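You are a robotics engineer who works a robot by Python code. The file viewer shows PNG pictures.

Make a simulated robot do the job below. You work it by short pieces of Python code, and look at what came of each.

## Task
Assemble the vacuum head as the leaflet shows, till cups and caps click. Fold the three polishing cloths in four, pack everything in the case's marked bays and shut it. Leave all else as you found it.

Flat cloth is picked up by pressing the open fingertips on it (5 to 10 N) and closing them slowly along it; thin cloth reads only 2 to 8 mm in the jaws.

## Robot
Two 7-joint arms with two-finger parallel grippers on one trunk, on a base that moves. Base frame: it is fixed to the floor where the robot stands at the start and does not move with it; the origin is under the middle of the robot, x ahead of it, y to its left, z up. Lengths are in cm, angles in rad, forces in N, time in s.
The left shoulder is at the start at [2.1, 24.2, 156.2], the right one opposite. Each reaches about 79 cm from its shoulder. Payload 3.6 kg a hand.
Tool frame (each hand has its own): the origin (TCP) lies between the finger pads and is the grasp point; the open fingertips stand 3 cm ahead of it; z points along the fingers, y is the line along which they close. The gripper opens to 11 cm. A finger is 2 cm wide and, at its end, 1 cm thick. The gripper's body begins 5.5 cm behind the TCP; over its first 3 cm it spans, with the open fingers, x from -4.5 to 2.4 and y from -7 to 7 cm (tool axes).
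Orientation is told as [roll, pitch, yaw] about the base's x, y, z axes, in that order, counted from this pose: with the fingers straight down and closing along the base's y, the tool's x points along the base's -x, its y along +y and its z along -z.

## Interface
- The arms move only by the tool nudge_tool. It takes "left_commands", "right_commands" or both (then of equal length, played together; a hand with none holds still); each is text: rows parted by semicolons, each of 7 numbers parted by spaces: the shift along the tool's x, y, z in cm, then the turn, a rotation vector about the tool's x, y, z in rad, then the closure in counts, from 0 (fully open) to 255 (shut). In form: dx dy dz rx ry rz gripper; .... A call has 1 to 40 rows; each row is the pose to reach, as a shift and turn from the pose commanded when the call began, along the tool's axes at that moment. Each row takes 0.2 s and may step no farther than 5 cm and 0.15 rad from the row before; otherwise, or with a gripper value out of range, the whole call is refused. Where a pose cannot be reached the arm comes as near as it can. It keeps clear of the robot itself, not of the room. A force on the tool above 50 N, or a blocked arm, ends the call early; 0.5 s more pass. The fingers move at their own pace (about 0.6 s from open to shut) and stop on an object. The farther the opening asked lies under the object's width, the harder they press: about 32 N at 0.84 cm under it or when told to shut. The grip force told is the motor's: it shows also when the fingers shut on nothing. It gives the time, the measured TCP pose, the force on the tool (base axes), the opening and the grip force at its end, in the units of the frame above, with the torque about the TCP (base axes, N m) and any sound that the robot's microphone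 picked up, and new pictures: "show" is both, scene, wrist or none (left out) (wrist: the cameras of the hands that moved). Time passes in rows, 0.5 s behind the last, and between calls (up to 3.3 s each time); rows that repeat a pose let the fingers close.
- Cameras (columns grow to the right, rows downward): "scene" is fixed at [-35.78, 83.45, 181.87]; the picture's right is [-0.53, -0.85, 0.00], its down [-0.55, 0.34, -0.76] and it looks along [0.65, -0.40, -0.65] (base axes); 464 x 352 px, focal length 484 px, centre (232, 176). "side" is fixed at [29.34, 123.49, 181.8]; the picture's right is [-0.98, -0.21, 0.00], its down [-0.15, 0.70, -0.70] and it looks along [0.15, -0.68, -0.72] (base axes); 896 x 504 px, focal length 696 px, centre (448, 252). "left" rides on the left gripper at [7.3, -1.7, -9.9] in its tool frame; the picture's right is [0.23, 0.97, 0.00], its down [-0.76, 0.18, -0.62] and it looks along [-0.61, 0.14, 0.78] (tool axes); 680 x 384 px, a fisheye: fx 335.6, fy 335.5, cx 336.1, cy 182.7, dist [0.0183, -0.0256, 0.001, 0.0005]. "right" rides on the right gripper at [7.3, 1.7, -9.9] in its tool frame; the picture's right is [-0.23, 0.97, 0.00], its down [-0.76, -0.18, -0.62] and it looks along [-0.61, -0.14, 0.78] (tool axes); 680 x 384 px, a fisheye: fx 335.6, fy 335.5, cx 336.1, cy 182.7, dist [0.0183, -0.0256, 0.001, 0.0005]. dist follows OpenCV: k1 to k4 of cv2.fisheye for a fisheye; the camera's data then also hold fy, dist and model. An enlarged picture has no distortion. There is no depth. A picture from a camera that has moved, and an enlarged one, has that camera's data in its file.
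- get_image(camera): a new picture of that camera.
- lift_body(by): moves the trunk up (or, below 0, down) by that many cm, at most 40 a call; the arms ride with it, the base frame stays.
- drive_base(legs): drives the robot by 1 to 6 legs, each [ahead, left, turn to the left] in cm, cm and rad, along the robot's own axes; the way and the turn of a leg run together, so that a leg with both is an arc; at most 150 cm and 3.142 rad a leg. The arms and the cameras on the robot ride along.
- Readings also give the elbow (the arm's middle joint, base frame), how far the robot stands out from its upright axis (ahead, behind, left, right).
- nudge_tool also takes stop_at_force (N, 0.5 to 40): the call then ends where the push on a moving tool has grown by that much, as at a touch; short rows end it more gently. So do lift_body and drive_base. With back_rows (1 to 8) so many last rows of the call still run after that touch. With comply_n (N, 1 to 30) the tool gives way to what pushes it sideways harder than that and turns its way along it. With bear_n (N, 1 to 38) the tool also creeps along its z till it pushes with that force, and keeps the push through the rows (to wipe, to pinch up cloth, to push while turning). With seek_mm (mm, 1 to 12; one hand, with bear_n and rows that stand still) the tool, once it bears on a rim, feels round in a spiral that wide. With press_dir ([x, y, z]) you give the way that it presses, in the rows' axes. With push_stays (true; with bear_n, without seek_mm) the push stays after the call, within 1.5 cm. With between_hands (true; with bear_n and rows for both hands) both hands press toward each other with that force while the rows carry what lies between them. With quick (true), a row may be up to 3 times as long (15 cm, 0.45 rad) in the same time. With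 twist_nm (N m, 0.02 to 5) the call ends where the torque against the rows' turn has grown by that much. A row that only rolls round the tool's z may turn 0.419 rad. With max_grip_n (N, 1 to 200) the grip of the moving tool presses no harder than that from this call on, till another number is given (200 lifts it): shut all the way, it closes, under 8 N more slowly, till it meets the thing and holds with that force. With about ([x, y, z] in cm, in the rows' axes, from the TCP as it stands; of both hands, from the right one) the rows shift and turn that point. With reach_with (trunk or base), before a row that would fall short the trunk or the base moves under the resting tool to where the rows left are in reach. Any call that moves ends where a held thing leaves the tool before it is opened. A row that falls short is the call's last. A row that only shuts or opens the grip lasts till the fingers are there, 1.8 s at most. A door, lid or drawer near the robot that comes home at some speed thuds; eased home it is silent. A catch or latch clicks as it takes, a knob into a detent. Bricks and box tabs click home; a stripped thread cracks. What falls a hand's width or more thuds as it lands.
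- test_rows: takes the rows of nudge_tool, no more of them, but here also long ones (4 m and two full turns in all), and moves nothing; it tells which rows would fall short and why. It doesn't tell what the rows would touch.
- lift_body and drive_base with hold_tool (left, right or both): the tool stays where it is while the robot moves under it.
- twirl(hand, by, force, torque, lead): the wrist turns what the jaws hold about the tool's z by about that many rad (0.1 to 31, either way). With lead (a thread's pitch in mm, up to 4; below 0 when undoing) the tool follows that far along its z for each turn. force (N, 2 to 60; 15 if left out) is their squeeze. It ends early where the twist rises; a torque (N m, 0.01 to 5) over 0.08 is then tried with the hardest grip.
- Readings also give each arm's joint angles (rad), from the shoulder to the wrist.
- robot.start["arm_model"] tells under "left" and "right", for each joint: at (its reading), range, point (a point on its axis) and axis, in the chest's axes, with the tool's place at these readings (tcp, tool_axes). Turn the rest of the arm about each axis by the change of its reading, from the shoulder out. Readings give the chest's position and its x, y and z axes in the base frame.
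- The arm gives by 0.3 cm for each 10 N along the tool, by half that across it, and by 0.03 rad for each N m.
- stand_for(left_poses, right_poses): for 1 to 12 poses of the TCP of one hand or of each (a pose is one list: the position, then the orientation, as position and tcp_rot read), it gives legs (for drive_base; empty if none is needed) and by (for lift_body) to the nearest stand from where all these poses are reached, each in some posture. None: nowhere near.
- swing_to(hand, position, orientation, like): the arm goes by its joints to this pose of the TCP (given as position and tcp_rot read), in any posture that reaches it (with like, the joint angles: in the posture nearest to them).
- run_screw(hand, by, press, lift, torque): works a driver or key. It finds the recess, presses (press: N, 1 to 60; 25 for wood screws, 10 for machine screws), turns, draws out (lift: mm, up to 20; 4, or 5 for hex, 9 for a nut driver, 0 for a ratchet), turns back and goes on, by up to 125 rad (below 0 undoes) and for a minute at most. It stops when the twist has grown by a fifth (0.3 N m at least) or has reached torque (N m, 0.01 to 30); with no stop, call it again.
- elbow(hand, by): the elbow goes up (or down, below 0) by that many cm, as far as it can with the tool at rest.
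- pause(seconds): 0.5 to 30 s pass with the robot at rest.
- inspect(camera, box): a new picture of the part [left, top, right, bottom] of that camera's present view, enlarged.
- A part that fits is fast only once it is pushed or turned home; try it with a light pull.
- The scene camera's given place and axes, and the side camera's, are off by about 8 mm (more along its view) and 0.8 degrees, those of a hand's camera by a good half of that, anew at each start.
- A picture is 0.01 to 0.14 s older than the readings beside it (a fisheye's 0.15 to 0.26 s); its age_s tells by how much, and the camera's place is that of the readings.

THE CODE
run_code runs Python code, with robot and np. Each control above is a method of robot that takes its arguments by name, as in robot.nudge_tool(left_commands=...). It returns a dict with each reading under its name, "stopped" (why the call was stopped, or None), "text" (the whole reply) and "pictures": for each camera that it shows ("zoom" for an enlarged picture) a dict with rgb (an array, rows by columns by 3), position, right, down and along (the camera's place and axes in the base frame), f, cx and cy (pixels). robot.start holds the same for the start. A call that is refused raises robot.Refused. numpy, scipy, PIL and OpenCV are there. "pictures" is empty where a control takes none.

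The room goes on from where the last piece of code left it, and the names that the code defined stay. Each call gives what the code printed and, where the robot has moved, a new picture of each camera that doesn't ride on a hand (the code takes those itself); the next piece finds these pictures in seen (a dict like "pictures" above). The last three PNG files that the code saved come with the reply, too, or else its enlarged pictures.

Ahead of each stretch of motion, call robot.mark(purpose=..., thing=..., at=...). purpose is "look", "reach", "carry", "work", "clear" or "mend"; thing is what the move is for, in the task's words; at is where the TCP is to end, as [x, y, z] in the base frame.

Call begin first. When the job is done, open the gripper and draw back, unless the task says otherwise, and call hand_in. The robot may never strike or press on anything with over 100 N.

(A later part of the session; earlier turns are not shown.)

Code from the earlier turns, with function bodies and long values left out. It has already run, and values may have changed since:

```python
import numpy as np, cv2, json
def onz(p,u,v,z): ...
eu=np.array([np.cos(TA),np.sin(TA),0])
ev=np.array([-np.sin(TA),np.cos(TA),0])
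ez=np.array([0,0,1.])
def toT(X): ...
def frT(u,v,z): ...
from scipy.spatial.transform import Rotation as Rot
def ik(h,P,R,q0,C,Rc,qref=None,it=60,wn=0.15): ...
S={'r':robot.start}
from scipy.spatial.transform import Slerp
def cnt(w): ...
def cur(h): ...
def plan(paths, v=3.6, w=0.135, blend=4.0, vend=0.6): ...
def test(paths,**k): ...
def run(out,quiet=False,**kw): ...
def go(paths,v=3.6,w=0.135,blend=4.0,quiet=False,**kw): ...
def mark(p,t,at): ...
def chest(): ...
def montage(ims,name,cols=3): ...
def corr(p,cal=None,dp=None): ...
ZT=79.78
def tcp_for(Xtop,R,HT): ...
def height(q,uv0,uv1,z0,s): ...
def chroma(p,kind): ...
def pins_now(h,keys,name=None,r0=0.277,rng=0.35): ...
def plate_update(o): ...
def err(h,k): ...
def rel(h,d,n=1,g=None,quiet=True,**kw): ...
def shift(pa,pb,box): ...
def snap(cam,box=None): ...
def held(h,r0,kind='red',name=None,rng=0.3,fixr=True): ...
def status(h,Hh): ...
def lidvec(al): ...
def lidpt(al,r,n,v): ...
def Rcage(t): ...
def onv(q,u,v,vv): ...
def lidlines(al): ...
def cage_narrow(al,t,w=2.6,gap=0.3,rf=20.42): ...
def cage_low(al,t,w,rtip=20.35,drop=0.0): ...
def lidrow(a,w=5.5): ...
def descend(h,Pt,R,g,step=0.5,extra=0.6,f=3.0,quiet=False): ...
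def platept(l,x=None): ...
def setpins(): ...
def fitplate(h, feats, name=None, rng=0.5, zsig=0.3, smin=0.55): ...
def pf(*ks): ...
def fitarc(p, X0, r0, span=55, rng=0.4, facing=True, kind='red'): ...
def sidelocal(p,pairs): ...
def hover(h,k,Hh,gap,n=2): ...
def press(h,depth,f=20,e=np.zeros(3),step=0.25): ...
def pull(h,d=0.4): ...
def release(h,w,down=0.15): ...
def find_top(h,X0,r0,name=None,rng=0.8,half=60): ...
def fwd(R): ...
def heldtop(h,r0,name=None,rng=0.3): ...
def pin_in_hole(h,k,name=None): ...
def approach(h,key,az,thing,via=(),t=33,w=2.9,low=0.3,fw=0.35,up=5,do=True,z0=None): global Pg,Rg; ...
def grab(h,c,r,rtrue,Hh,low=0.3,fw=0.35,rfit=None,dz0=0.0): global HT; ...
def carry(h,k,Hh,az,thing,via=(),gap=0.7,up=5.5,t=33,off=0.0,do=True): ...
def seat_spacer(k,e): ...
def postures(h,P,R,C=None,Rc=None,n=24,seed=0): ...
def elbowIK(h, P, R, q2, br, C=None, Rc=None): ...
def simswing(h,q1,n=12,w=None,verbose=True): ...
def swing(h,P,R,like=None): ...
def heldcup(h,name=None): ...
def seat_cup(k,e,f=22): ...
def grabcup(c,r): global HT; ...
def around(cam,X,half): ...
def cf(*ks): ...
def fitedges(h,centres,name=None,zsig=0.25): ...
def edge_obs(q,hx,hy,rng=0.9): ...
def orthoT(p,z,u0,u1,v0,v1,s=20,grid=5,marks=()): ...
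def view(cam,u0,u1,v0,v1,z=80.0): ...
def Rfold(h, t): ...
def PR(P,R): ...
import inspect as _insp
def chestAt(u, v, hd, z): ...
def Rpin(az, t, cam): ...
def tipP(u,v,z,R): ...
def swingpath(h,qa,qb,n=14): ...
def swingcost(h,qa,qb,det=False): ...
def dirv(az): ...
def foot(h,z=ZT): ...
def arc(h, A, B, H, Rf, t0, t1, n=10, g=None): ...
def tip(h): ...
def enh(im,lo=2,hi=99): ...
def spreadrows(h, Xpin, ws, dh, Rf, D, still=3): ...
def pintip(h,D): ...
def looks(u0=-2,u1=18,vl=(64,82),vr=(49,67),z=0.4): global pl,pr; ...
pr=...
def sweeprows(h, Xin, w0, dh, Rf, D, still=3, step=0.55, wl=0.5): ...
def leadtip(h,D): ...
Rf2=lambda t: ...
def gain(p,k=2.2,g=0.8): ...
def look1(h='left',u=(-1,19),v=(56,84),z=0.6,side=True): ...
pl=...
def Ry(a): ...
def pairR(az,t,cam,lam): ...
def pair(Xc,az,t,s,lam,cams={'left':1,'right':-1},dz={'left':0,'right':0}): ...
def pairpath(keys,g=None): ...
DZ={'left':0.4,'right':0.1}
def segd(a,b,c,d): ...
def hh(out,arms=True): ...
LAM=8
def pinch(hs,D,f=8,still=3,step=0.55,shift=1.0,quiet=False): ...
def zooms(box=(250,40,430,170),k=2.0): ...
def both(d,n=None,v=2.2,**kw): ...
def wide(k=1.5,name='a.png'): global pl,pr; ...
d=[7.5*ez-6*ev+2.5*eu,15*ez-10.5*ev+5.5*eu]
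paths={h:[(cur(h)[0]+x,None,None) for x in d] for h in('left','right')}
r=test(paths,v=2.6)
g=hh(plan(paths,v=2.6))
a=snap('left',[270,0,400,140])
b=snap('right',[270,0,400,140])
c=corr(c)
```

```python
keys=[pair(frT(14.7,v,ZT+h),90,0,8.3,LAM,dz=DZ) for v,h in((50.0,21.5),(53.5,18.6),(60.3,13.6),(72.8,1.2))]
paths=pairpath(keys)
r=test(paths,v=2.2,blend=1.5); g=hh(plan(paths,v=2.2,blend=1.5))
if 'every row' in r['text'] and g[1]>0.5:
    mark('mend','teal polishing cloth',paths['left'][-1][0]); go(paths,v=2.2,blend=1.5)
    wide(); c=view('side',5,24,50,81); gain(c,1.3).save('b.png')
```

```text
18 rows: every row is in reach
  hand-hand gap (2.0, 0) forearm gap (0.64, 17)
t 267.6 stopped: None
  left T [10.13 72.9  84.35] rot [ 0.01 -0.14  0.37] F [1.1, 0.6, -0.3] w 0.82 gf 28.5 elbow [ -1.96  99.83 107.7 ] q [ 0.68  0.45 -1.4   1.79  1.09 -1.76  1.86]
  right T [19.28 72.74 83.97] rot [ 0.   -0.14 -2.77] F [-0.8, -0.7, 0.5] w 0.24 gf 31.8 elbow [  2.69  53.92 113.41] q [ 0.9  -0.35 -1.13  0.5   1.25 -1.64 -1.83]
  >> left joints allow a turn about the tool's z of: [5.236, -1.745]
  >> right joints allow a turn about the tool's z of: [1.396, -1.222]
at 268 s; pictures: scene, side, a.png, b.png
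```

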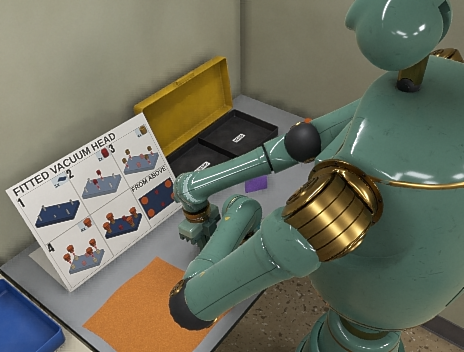

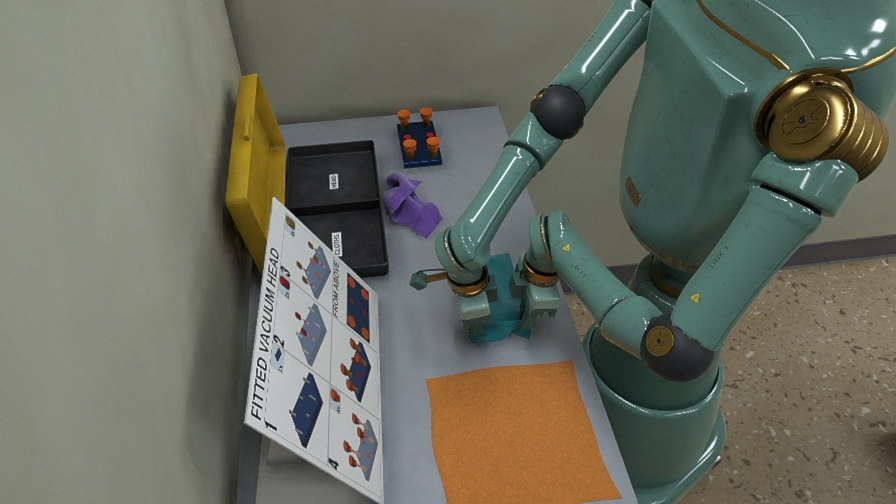

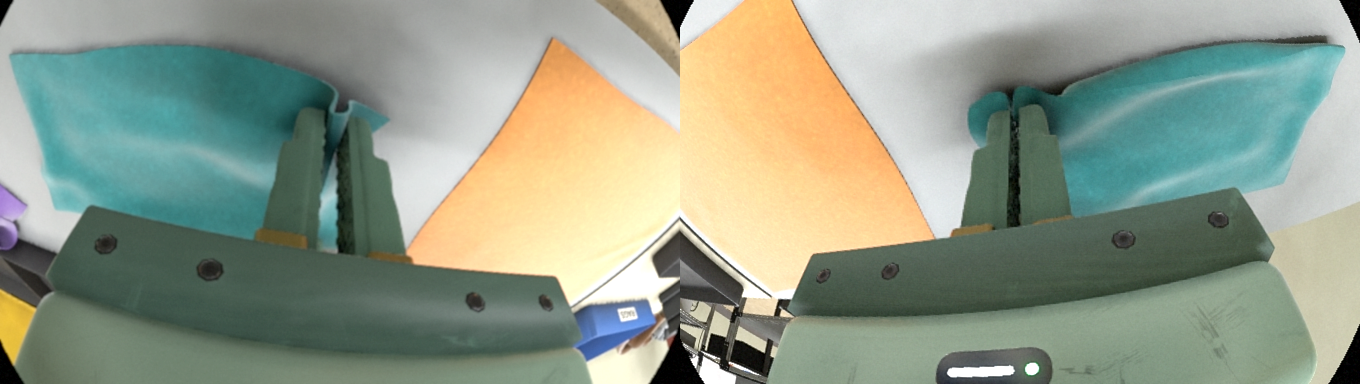

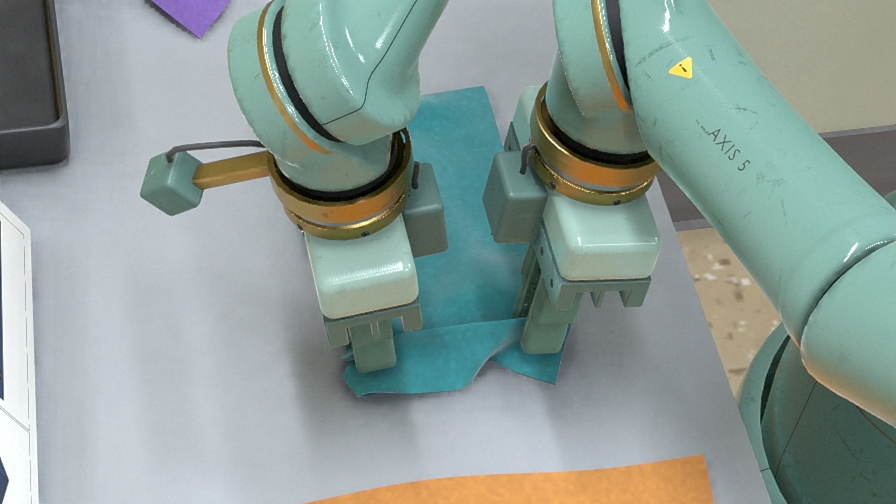

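```python
K0={h:cur(h) for h in('left','right')}
out={h:[(K0[h][0]+d,K0[h][1],cnt(w)) for d,w in((0.5*ev,1.5),(1.3*ev+0.2*ez,3.2),(1.8*ev+0.8*ez,5.0))] for h in K0}
mark('clear','teal polishing cloth',out['left'][-1][0]); run(out,True)
K1=pair(frT(14.7,73,ZT+6),90,0,10,LAM,dz=DZ); K2=pair(frT(14.9,66.3,ZT+6.5),90,0,10,LAM,dz=DZ)
paths=pairpath([K1,K2],cnt(5.2)); r=test(paths,v=2.6,blend=2.5); g=hh(plan(paths,v=2.6,blend=2.5))
if 'every row' in r['text']:
    mark('reach','teal polishing cloth',paths['left'][-1][0]); go(paths,v=2.6,blend=2.5)
    wide(1.3); c=view('side',5,24,50,81); gain(c,1.3).save('b.png')
    a=orthoT(pl,ZT+0.4,4,25,50,82,s=24,grid=2); b=orthoT(pr,ZT+0.4,4,25,50,82,s=24,grid=2); montage([a,b],'c.png',2)
```

```text
6 rows: every row is in reach
  hand-hand gap (2.72, 0) forearm gap (1.8, 0)
t 270.6 stopped: None
  left T [ 9.53 66.32 89.66] rot [-0.   -0.14  0.37] F [0.3, 0.5, -0.1] w 5.0 gf 0.1 elbow [  0.82  94.56 107.89] q [ 0.76  0.27 -1.4   1.82  1.27 -2.02  2.09]
  right T [20.32 66.36 89.33] rot [ 0.   -0.14 -2.77] F [0.3, 0.1, -0.1] w 5.03 gf 0.0 elbow [  8.    42.82 116.11] q [ 1.12  0.02 -1.56  1.07  1.75 -1.68 -1.55]
  >> left joints allow a turn about the tool's z of: [5.236, -1.396]
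  >> right joints allow a turn about the tool's z of: [4.887, -1.396]
at 271 s; pictures: scene, side, a.png, b.png, c.png
```

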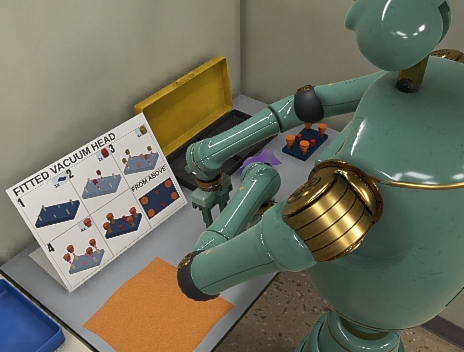

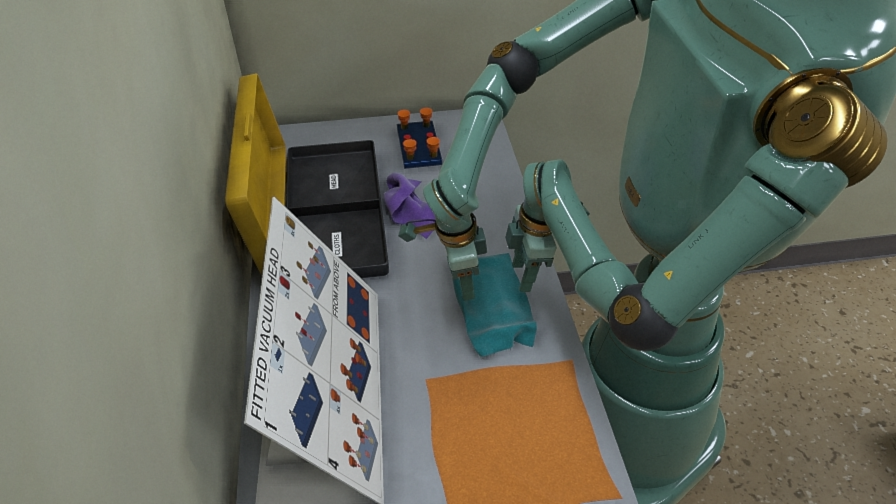

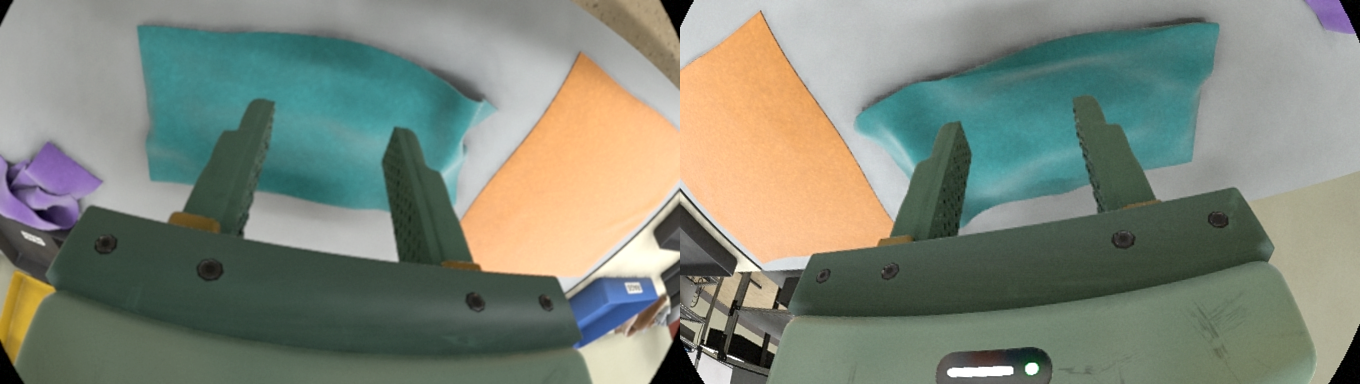

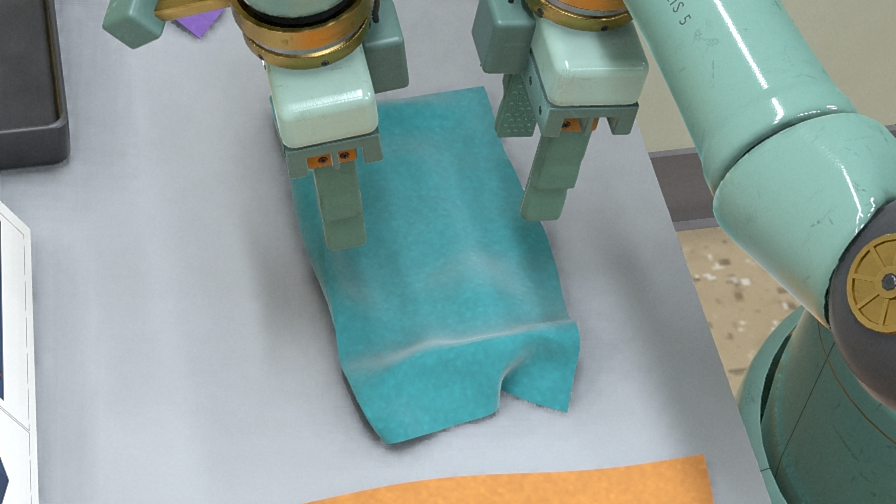

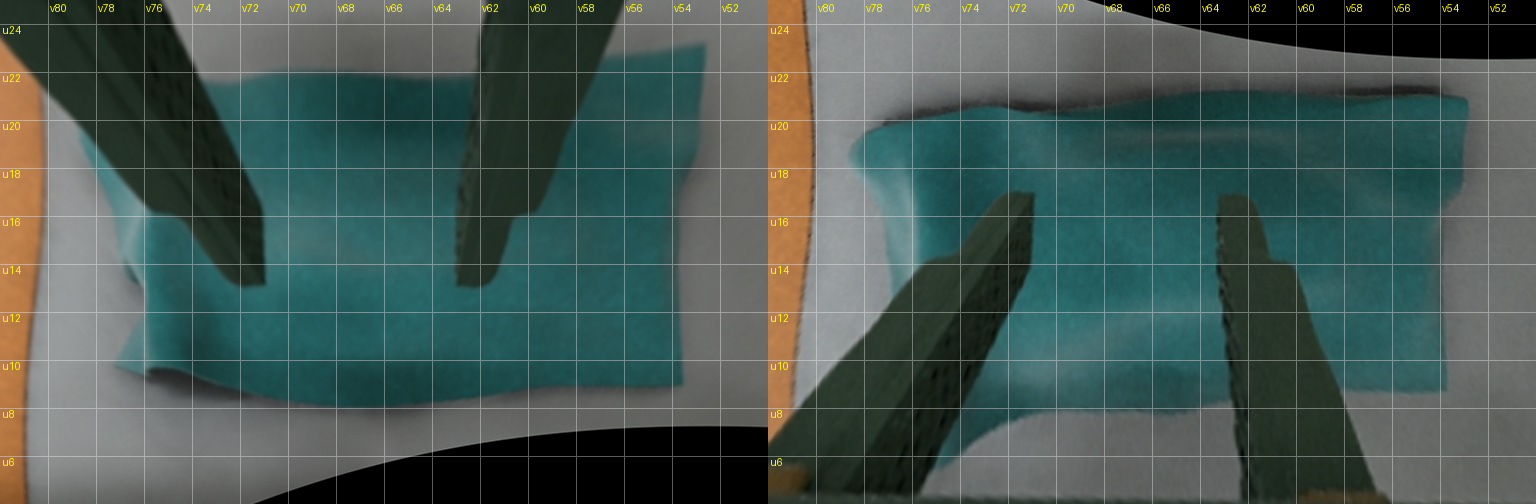

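```python
a=around('left',frT(10,75,81),55); b=around('left',frT(10,55,80),55); montage([gain(a,1.6),gain(b,1.6)],'a.png',2)
c=around('side',frT(13,76,81),36); gain(c,1.5).save('b.png')
c=around('scene',frT(13,75,81),30); gain(c,1.5).save('c.png')
```

```text
at 271 s; pictures: a.png, b.png, c.png
```

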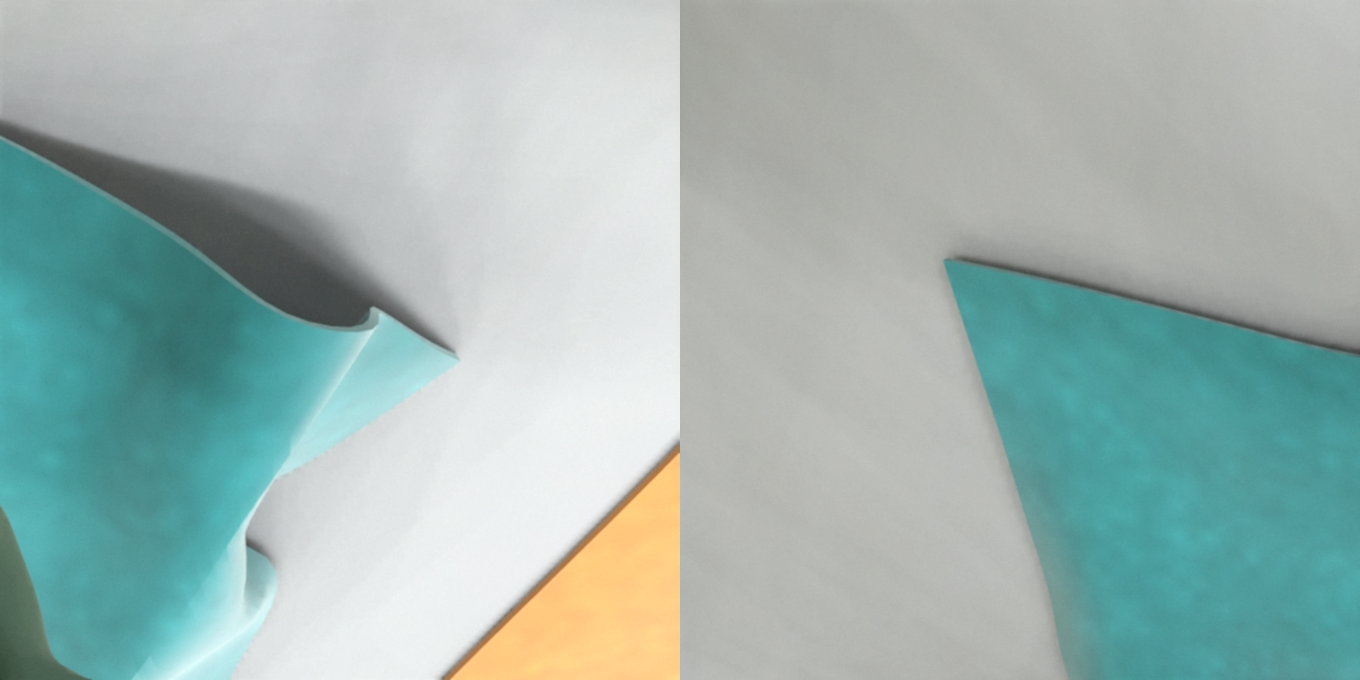

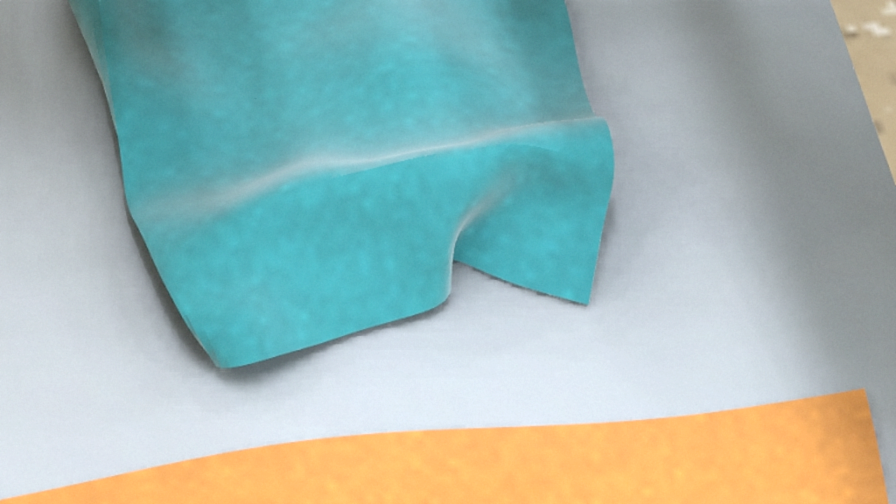

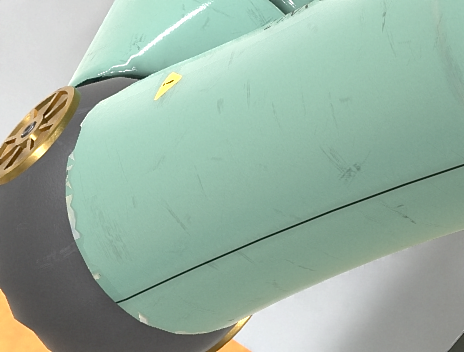

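```python
c=corr(around('side',frT(13,76,81),36)); print(toT(onz(c,590,304,ZT+0.15)))
CN={'left':frT(9.65,75.8,ZT),'right':frT(9.0,54.9,ZT)}
RF={'left':lambda t:Rpin(0,t,1),'right':lambda t:Rpin(0,t,-1)}
paths={}
for h in CN:
    P,R=cur(h); Xin=CN[h]+3.0*eu+(DZ[h]+0.15)*ez; P0,R0p,_=sweeprows(h,Xin,3.8,0.14,RF[h],eu)[0]
    Rm=Rot.from_matrix([R,R0p]); Rm=Slerp([0,1],Rm)(0.4).as_matrix()
    mid=frT(8.5,74,90) if h=='left' else frT(18,57.5,90)
    paths[h]=[(mid,Rm,None),(P0+5.5*ez,R0p,cnt(3.8)),(P0+3.2*ez,None,None)]
r=test(paths,blend=3); g=hh(plan(paths,blend=3))
if 'every row' in r['text'] and g[0]>1.5:
    mark('mend','teal polishing cloth',paths['left'][-1][0]); go(paths,blend=3)
    looks(u0=4,u1=22,vl=(64,82),vr=(49,67),z=0.2)
```

```text
[ 9.5  77.52 79.93]
14 rows: every row is in reach
  hand-hand gap (3.66, 0) forearm gap (4.46, 0)
t 273.9 stopped: None
  left T [10.71 75.82 86.47] rot [ 0.03  0.   -1.2 ] F [0.6, 0.5, -0.2] w 3.91 gf 0.0 elbow [  0.87 102.62 111.49] q [ 0.85  0.55 -1.5   1.83  1.33 -1.7   0.27]
  right T [10.04 54.89 86.08] rot [-0.03 -0.    1.95] F [0.3, -0.1, -0.1] w 3.84 gf 0.1 elbow [  3.46  27.83 113.89] q [ 0.99  0.51 -1.69  1.82  1.34 -1.57  0.33]
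  >> left joints allow a turn about the tool's z of: [3.316, -2.793]
  >> right joints allow a turn about the tool's z of: [2.793, -3.491]
at 274 s; pictures: scene, side, a.png, c.png
```

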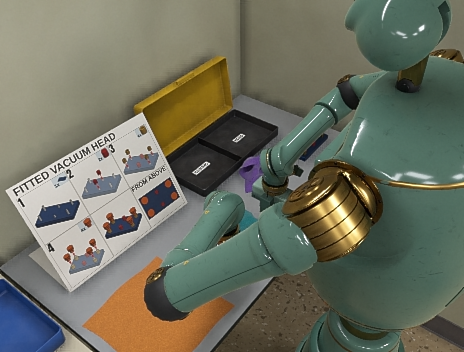

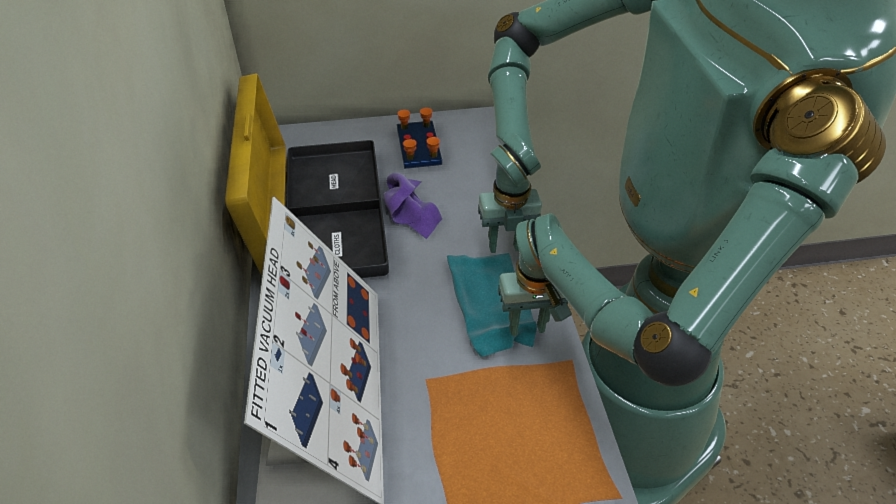

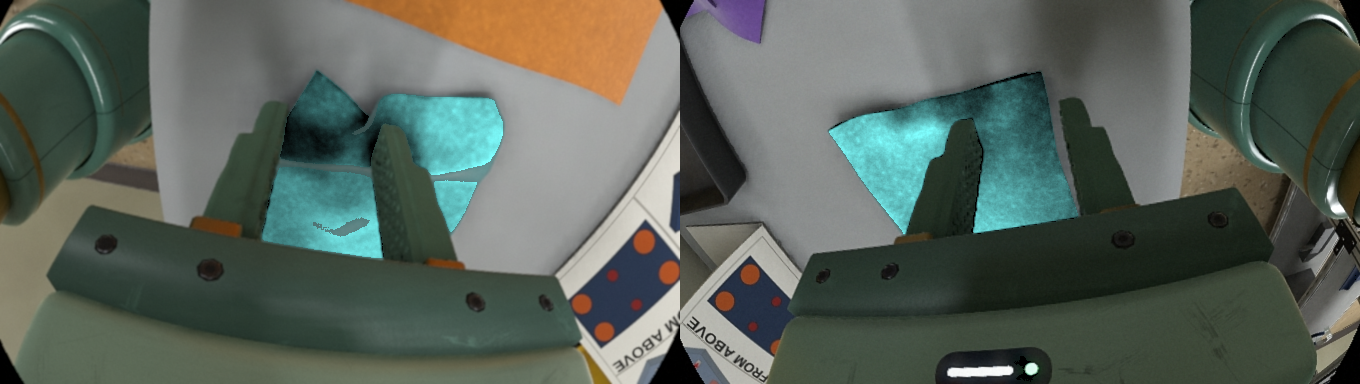

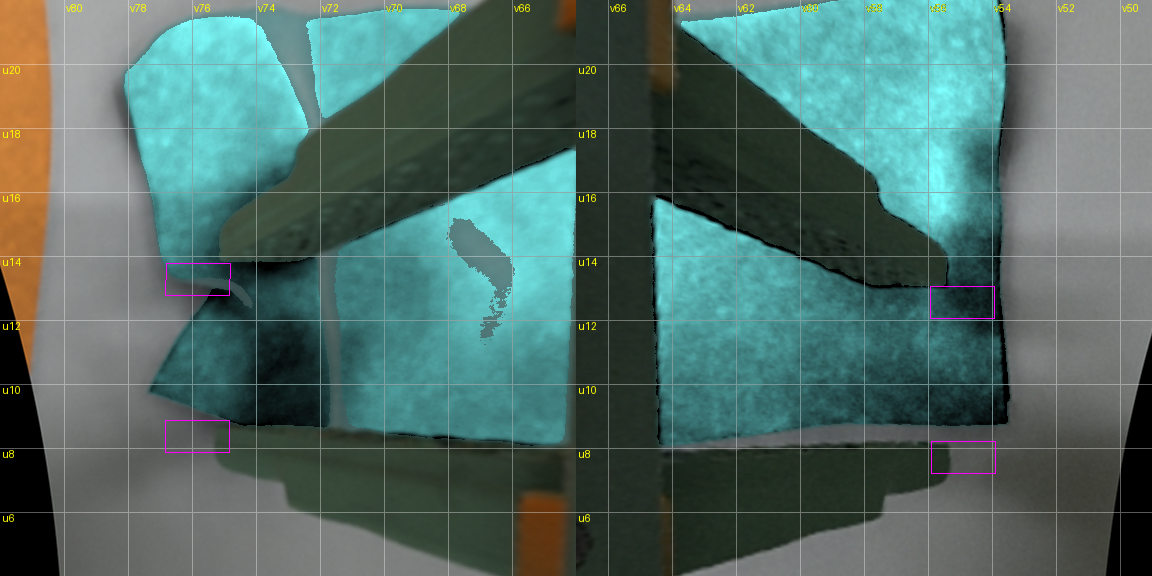

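```python
XI={'left':frT(11.9,75.5,ZT+0.55),'right':frT(11.8,55.0,ZT+0.25)}
paths={h:[sweeprows(h,XI[h]+0.45*ez,3.8,0.13,RF[h],eu)[0][:2]+(None,)] for h in XI}
mark('mend','teal polishing cloth',paths['left'][0][0]); go(paths,v=1.3,quiet=True)
out={h:sweeprows(h,XI[h]+ez*(leadtip(h,eu)[2]-XI[h][2]),3.8,0.13,RF[h],eu) for h in XI}
r=run(out,bear_n=8); wide(); zooms()
```

```text
t 282.1 stopped: None
  left T [11.44 75.37 83.27] rot [ 0.06  0.   -1.2 ] F [0.6, 0.2, 8.1] w 0.31 gf 8.7 elbow [  0.25 101.36 110.19] q [ 0.81  0.5  -1.5   1.72  1.22 -1.61  0.19]
  right T [11.33 55.1  83.1 ] rot [-0.06  0.    1.94] F [-1.7, -0.4, 8.2] w 0.44 gf 5.0 elbow [  2.99  29.12 112.51] q [ 0.95  0.47 -1.69  1.7   1.25 -1.49  0.27]
  >> left joints allow a turn about the tool's z of: [3.316, -3.491]
  >> right joints allow a turn about the tool's z of: [3.316, -3.491]
at 282 s; pictures: scene, side, a.png, b.png
```

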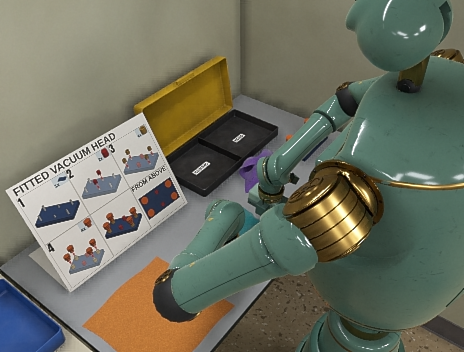

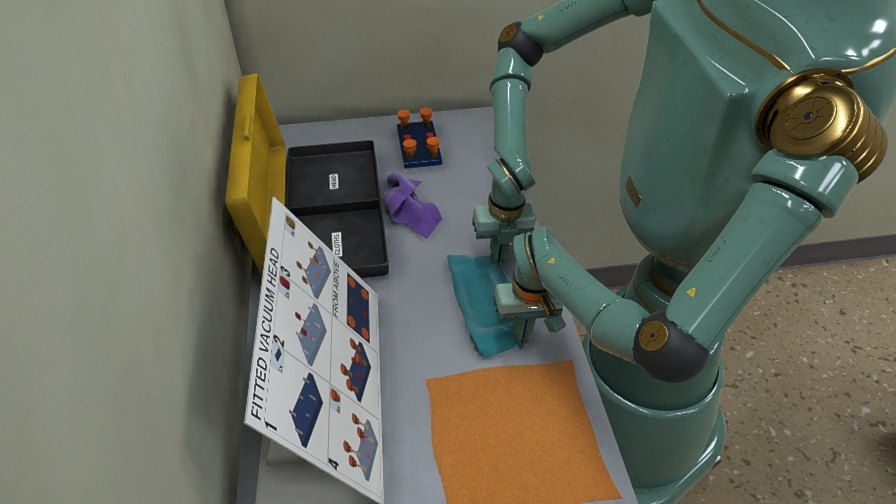

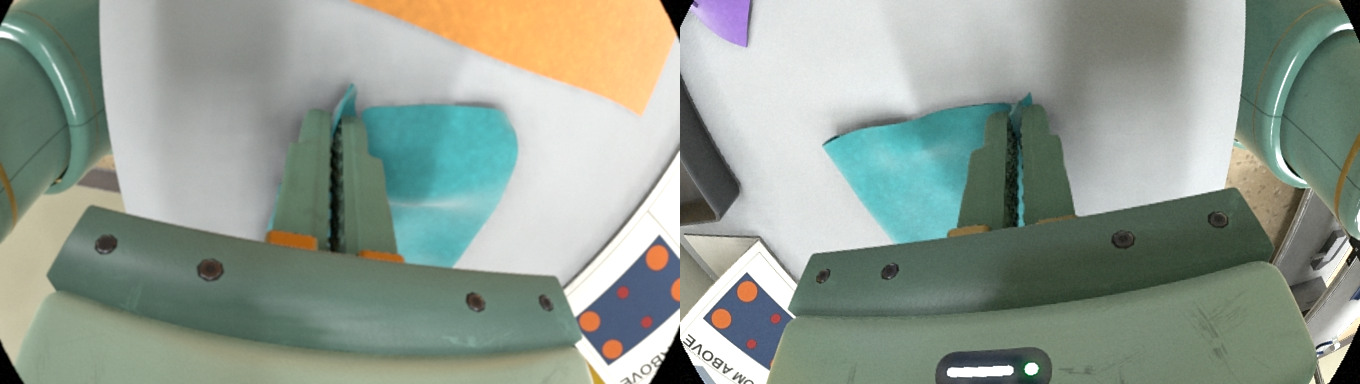

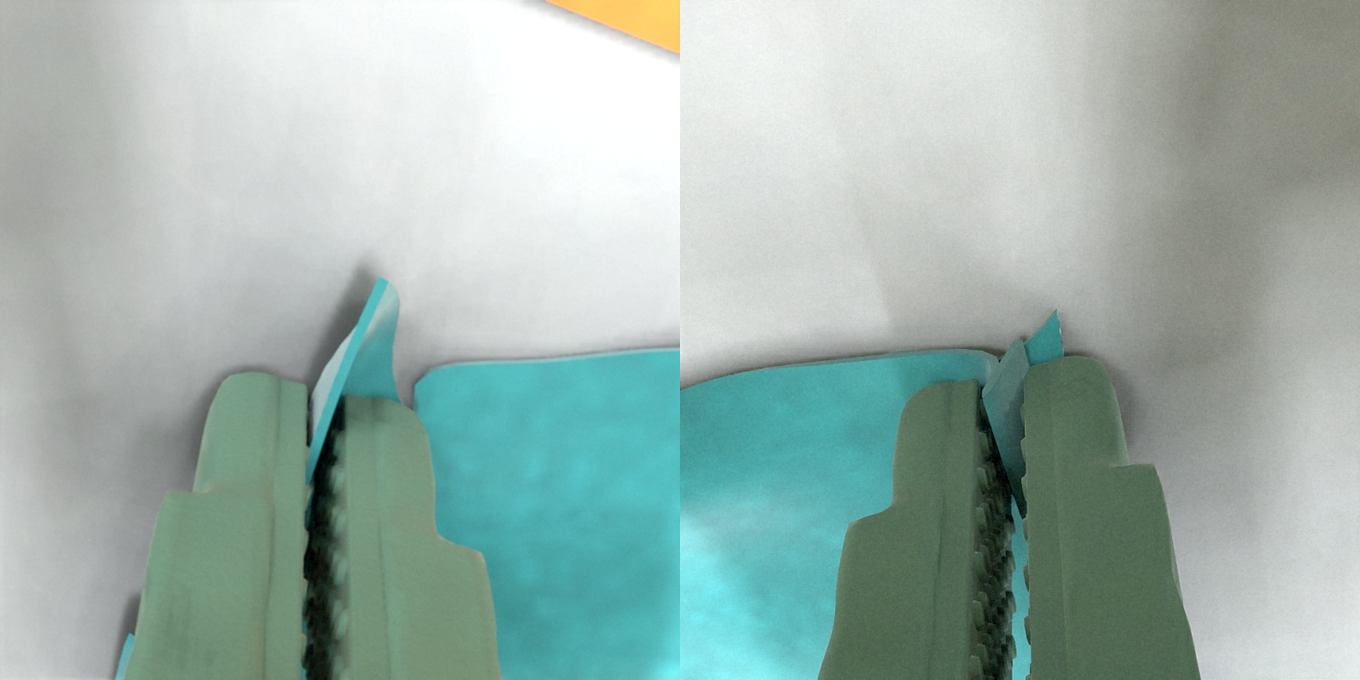

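```python
def side2(u,vc,h,s,t=0,lam=0,az=0): return pair(frT(u,vc,ZT+h),az,t,s,lam,dz=DZ)
VC=65.2
for t in (0,-10,-20):
    keys=[side2(12,VC,4,20.4,0),side2(14,VC,16,21.5,t*0.6),side2(9,VC,26.5,22.0,t),side2(6,VC,26,22.0,t),side2(14,VC,19.5,22,t),side2(22.5,VC,10.8,22,t),side2(12,VC,1.2,22,-10)]
    paths=pairpath(keys); print(t); r=test(paths)
    C,Rc=chest()
    for h in paths:
        q=np.array(S['r'][h+'_joint angles'])
        for P,R,_ in paths[h][:4]: q,e,pts=ik(h,P,R,q,C,Rc,it=40)
        print(h,q.round(2),round(e,2),toT(pts[3]),toT(pts[5]))
```

```text
0
20 rows: every row is in reach
left [ 1.37  0.63 -1.43  2.35  2.14 -2.11  0.85] 0.0 [  6.67 104.92 124.72] [  6.01  76.19 128.18]
right [ 1.51  0.6  -1.59  2.33  2.07 -1.92  0.78] 0.0 [  7.69  25.3  128.05] [  6.    54.2  127.88]
-10
20 rows: every row is in reach
left [ 1.38  0.61 -1.48  2.47  1.98 -2.17  0.99] 0.0 [  6.86 104.58 124.69] [  2.19  76.19 127.85]
right [ 1.52  0.58 -1.63  2.45  1.91 -1.98  0.95] 0.0 [  8.    25.85 128.13] [  2.18  54.2  127.55]
-20
20 rows: left hand would fall short: row 9 (row 9: joint 4 at its end (1 is at the shoulder); short by 0.9 cm and 0.0 rad; another posture of the arm reaches the last pose; with reach_with the robot looks for a place from which the rows are in reach)
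right hand would fall short: row 9 (row 9: joint 4 at its end (1 is at the shoulder); short by 0.4 cm and 0.0 rad; another posture of the arm reaches the last pose; with reach_with the robot looks for a place from which the rows are in reach)
left [ 1.38  0.58 -1.56  2.51  1.85 -2.28  1.18] 3.64 [  7.29 103.71 124.43] [  0.19  75.73 126.44]
right [ 1.53  0.54 -1.7   2.51  1.77 -2.09  1.16] 2.64 [  8.61  27.1  127.97] [ -0.32  54.58 126.3 ]
at 282 s; pictures: scene, side
```

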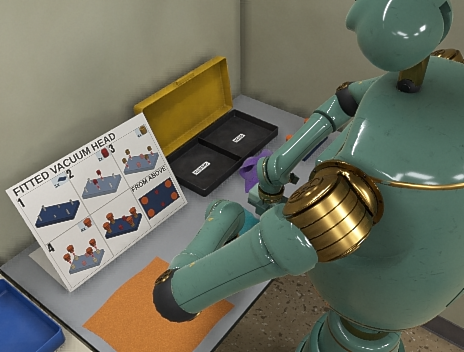

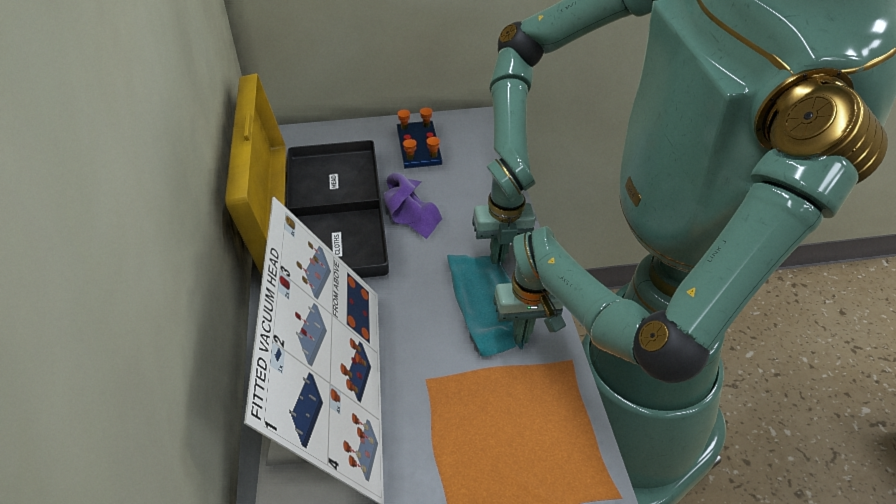

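```python
keys=[side2(12,VC,4,20.3,0),side2(13,VC,16,21.3,0),side2(9,VC,24,21.8,0),side2(6,VC,26.3,21.8,0)]
paths=pairpath(keys)
mark('mend','teal polishing cloth',paths['left'][-1][0]); go(paths,v=3.0)
wide(); c=around('side',frT(7,VC,93),90); gain(c,1.3).save('b.png'); c=around('scene',frT(7,VC,93),60); gain(c,1.3).save('c.png')
```

```text
t 284.8 stopped: None
  left T [  6.11  76.02 109.27] rot [ 0.   -0.01 -1.2 ] F [3.8, -7.5, -0.9] w 0.27 gf 7.9 elbow [  6.96 105.06 126.  ] q [ 1.43  0.63 -1.48  2.35  2.11 -2.03  0.81]
  right T [  5.99  54.42 109.04] rot [-0.   -0.01  1.94] F [-2.9, 7.9, 0.1] w 0.24 gf 32.2 elbow [  7.98  25.43 129.19] q [ 1.56  0.6  -1.63  2.34  2.05 -1.86  0.76]
  >> left joints allow a turn about the tool's z of: [4.189, -2.443]
  >> right joints allow a turn about the tool's z of: [2.443, -4.363]
at 286 s; pictures: scene, side, a.png, b.png, c.png
```

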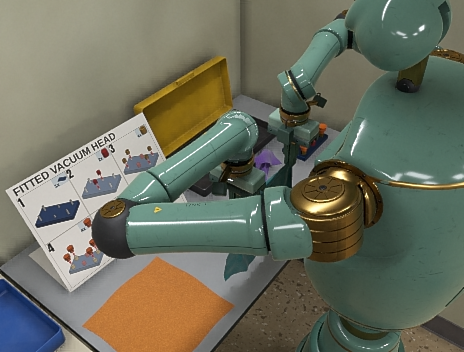

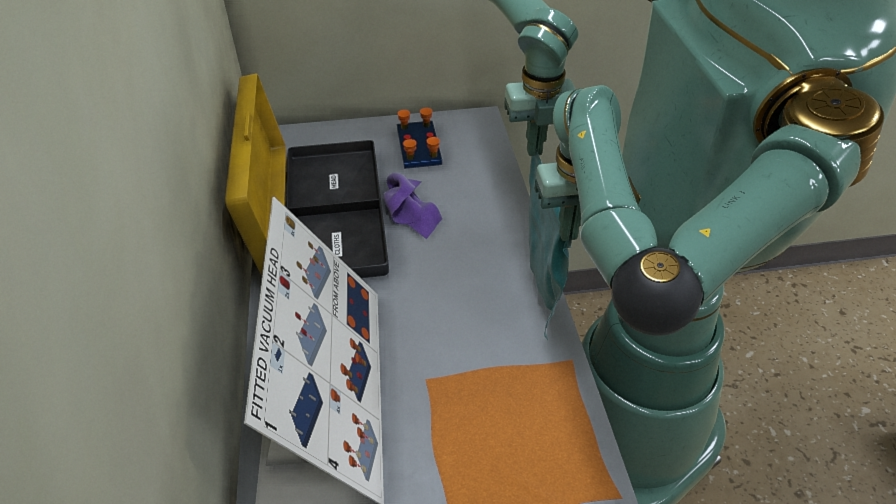

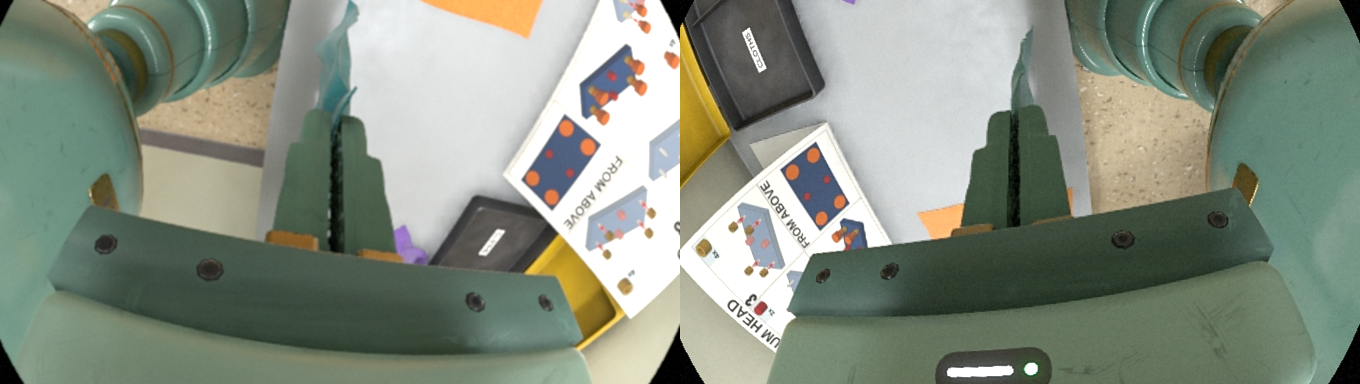

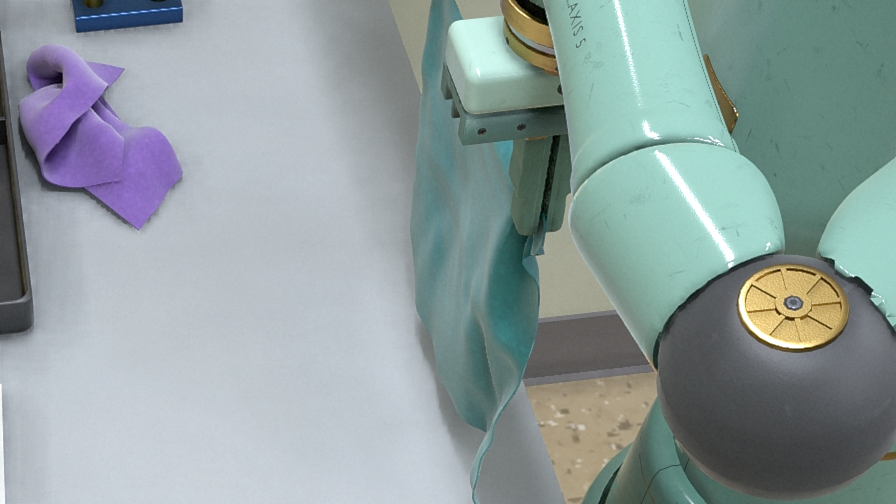

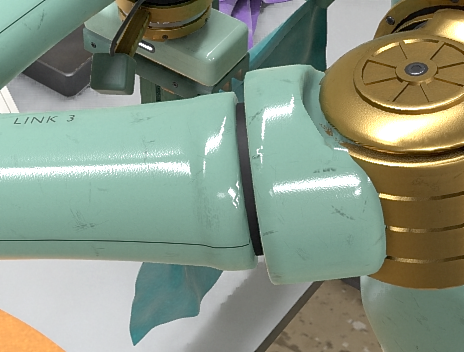

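```python
ps=corr(snap('side')); print(toT(onv(ps,547,338,77.5)))
SP=21.2
keys=[side2(7.5,VC,23.8,SP),side2(13.5,VC,19.6,SP),side2(22.3,VC,11.0,SP)]
paths=pairpath(keys)
mark('work','teal polishing cloth',paths['left'][-1][0]); go(paths,v=2.0,blend=1.5)
wide(); c=view('side',5,26,50,81); gain(c,1.3).save('b.png')
a=orthoT(pl,ZT+0.2,2,26,50,82,s=24,grid=2); b=orthoT(pr,ZT+0.2,2,26,50,82,s=24,grid=2); montage([a,b],'c.png',2)
```

```text
[ 7.19 77.5  82.2 ]
t 290.0 stopped: None
  left T [22.29 75.92 94.22] rot [-0.01  0.   -1.2 ] F [1.8, -3.3, -0.5] w 0.27 gf 7.8 elbow [  6.02  99.62 116.21] q [ 1.08  0.44 -1.36  1.54  1.66 -1.84  0.07]
  right T [22.26 54.54 93.87] rot [0.   0.01 1.94] F [-1.3, 3.9, -0.1] w 0.24 gf 32.3 elbow [  7.57  30.43 118.9 ] q [ 1.2   0.43 -1.55  1.52  1.69 -1.69  0.07]
  >> left joints allow a turn about the tool's z of: [2.967, -2.967]
  >> right joints allow a turn about the tool's z of: [2.967, -2.967]
at 290 s; pictures: scene, side, a.png, b.png, c.png
```

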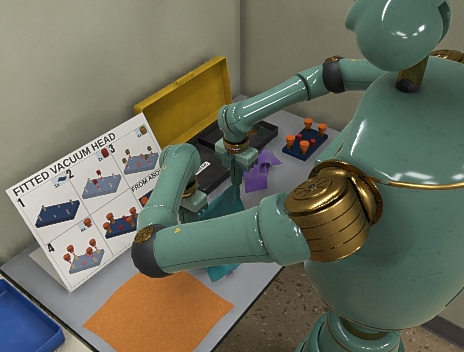

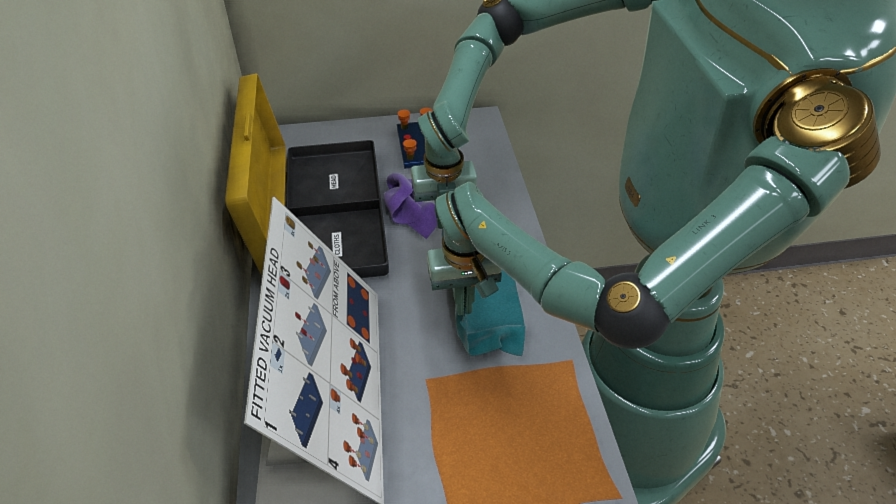

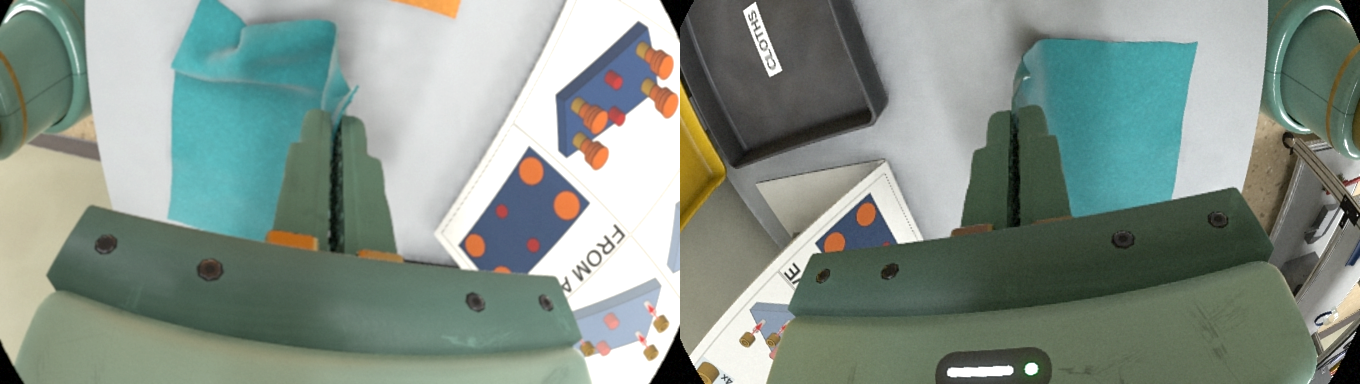

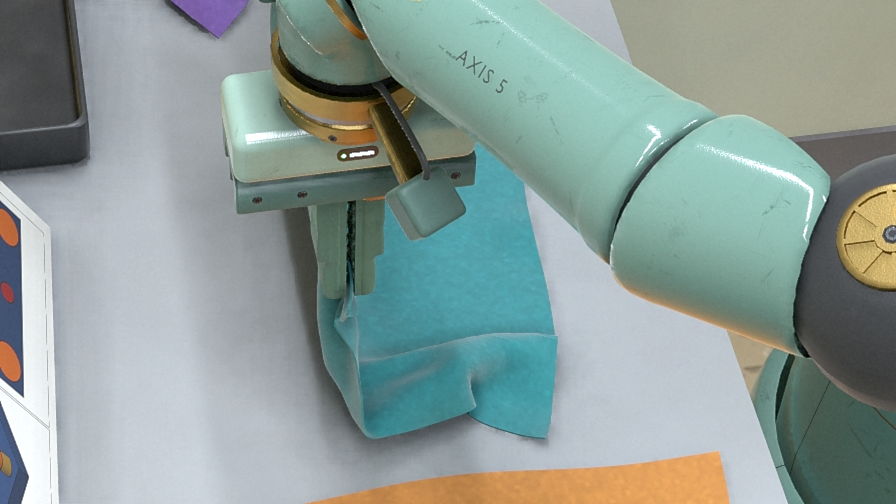

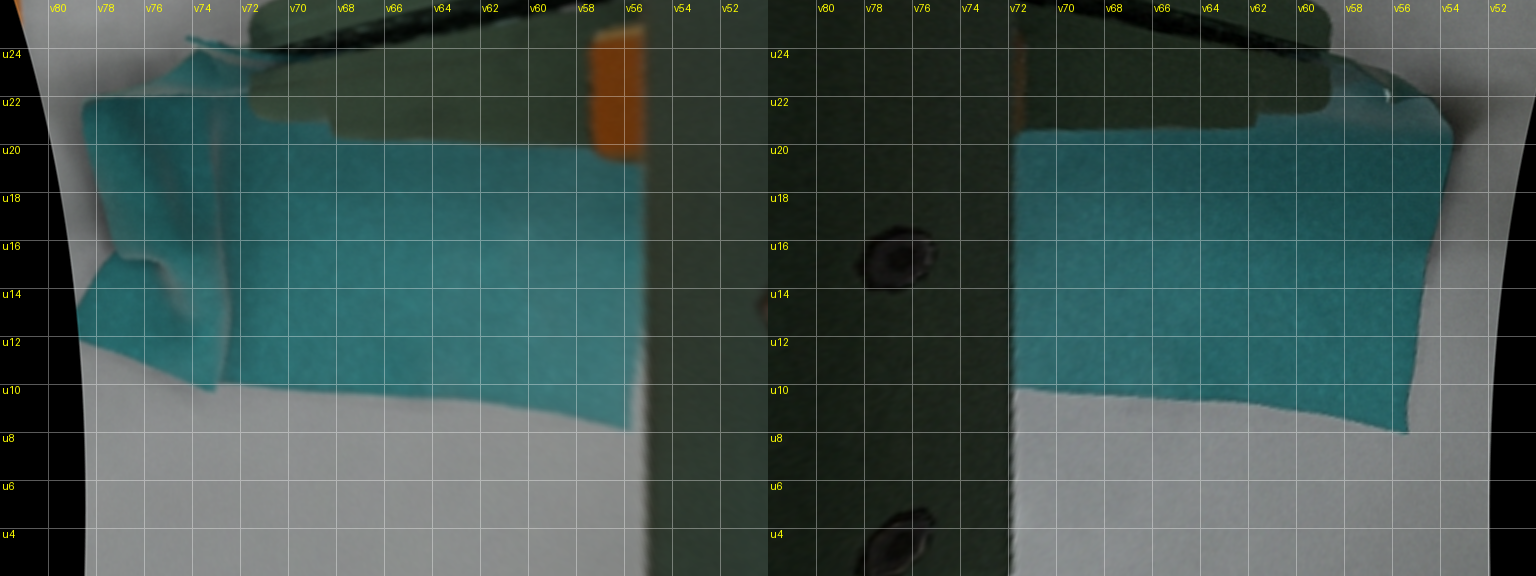

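```python
keys=[side2(18.5,66.0,7.6,20.9,-10,az=-2),side2(11.7,67.05,1.3,20.8,-25,az=-5.3)]
paths=pairpath(keys); print([toT(paths[h][-1][0]+3*paths[h][-1][1][:,2]) for h in paths]); r=test(paths,v=2.0,blend=1.5)
if 'every row' in r['text']:
    mark('work','teal polishing cloth',paths['left'][-1][0]); go(paths,v=2.0,blend=1.5)
    wide(); c=view('side',5,26,50,81); gain(c,1.3).save('b.png')
    a=orthoT(pl,ZT+0.2,2,26,66,82,s=24,grid=2); b=orthoT(pr,ZT+0.2,2,26,50,66,s=24,grid=2); montage([a,b],'c.png',2)
```

```text
[array([12.66, 77.41, 81.48]), array([10.74, 56.69, 81.18])]
10 rows: every row is in reach
t 292.9 stopped: None
  left T [11.38 77.67 84.05] rot [ 0.43  0.01 -1.29] F [0.4, -0.1, -0.4] w 0.27 gf 7.9 elbow [ -3.61 105.21 109.51] q [ 0.68  0.64 -1.54  1.93  0.66 -1.51  0.27]
  right T [ 9.48 56.69 83.81] rot [-0.43  0.01  1.85] F [0.1, 0.5, -0.2] w 0.24 gf 32.1 elbow [  1.03  29.86 109.9 ] q [ 0.84  0.44 -1.78  1.87  0.79 -1.71  0.74]
  >> left joints allow a turn about the tool's z of: [4.014, -3.84]
  >> right joints allow a turn about the tool's z of: [3.491, -4.189]
at 293 s; pictures: scene, side, a.png, b.png, c.png
```

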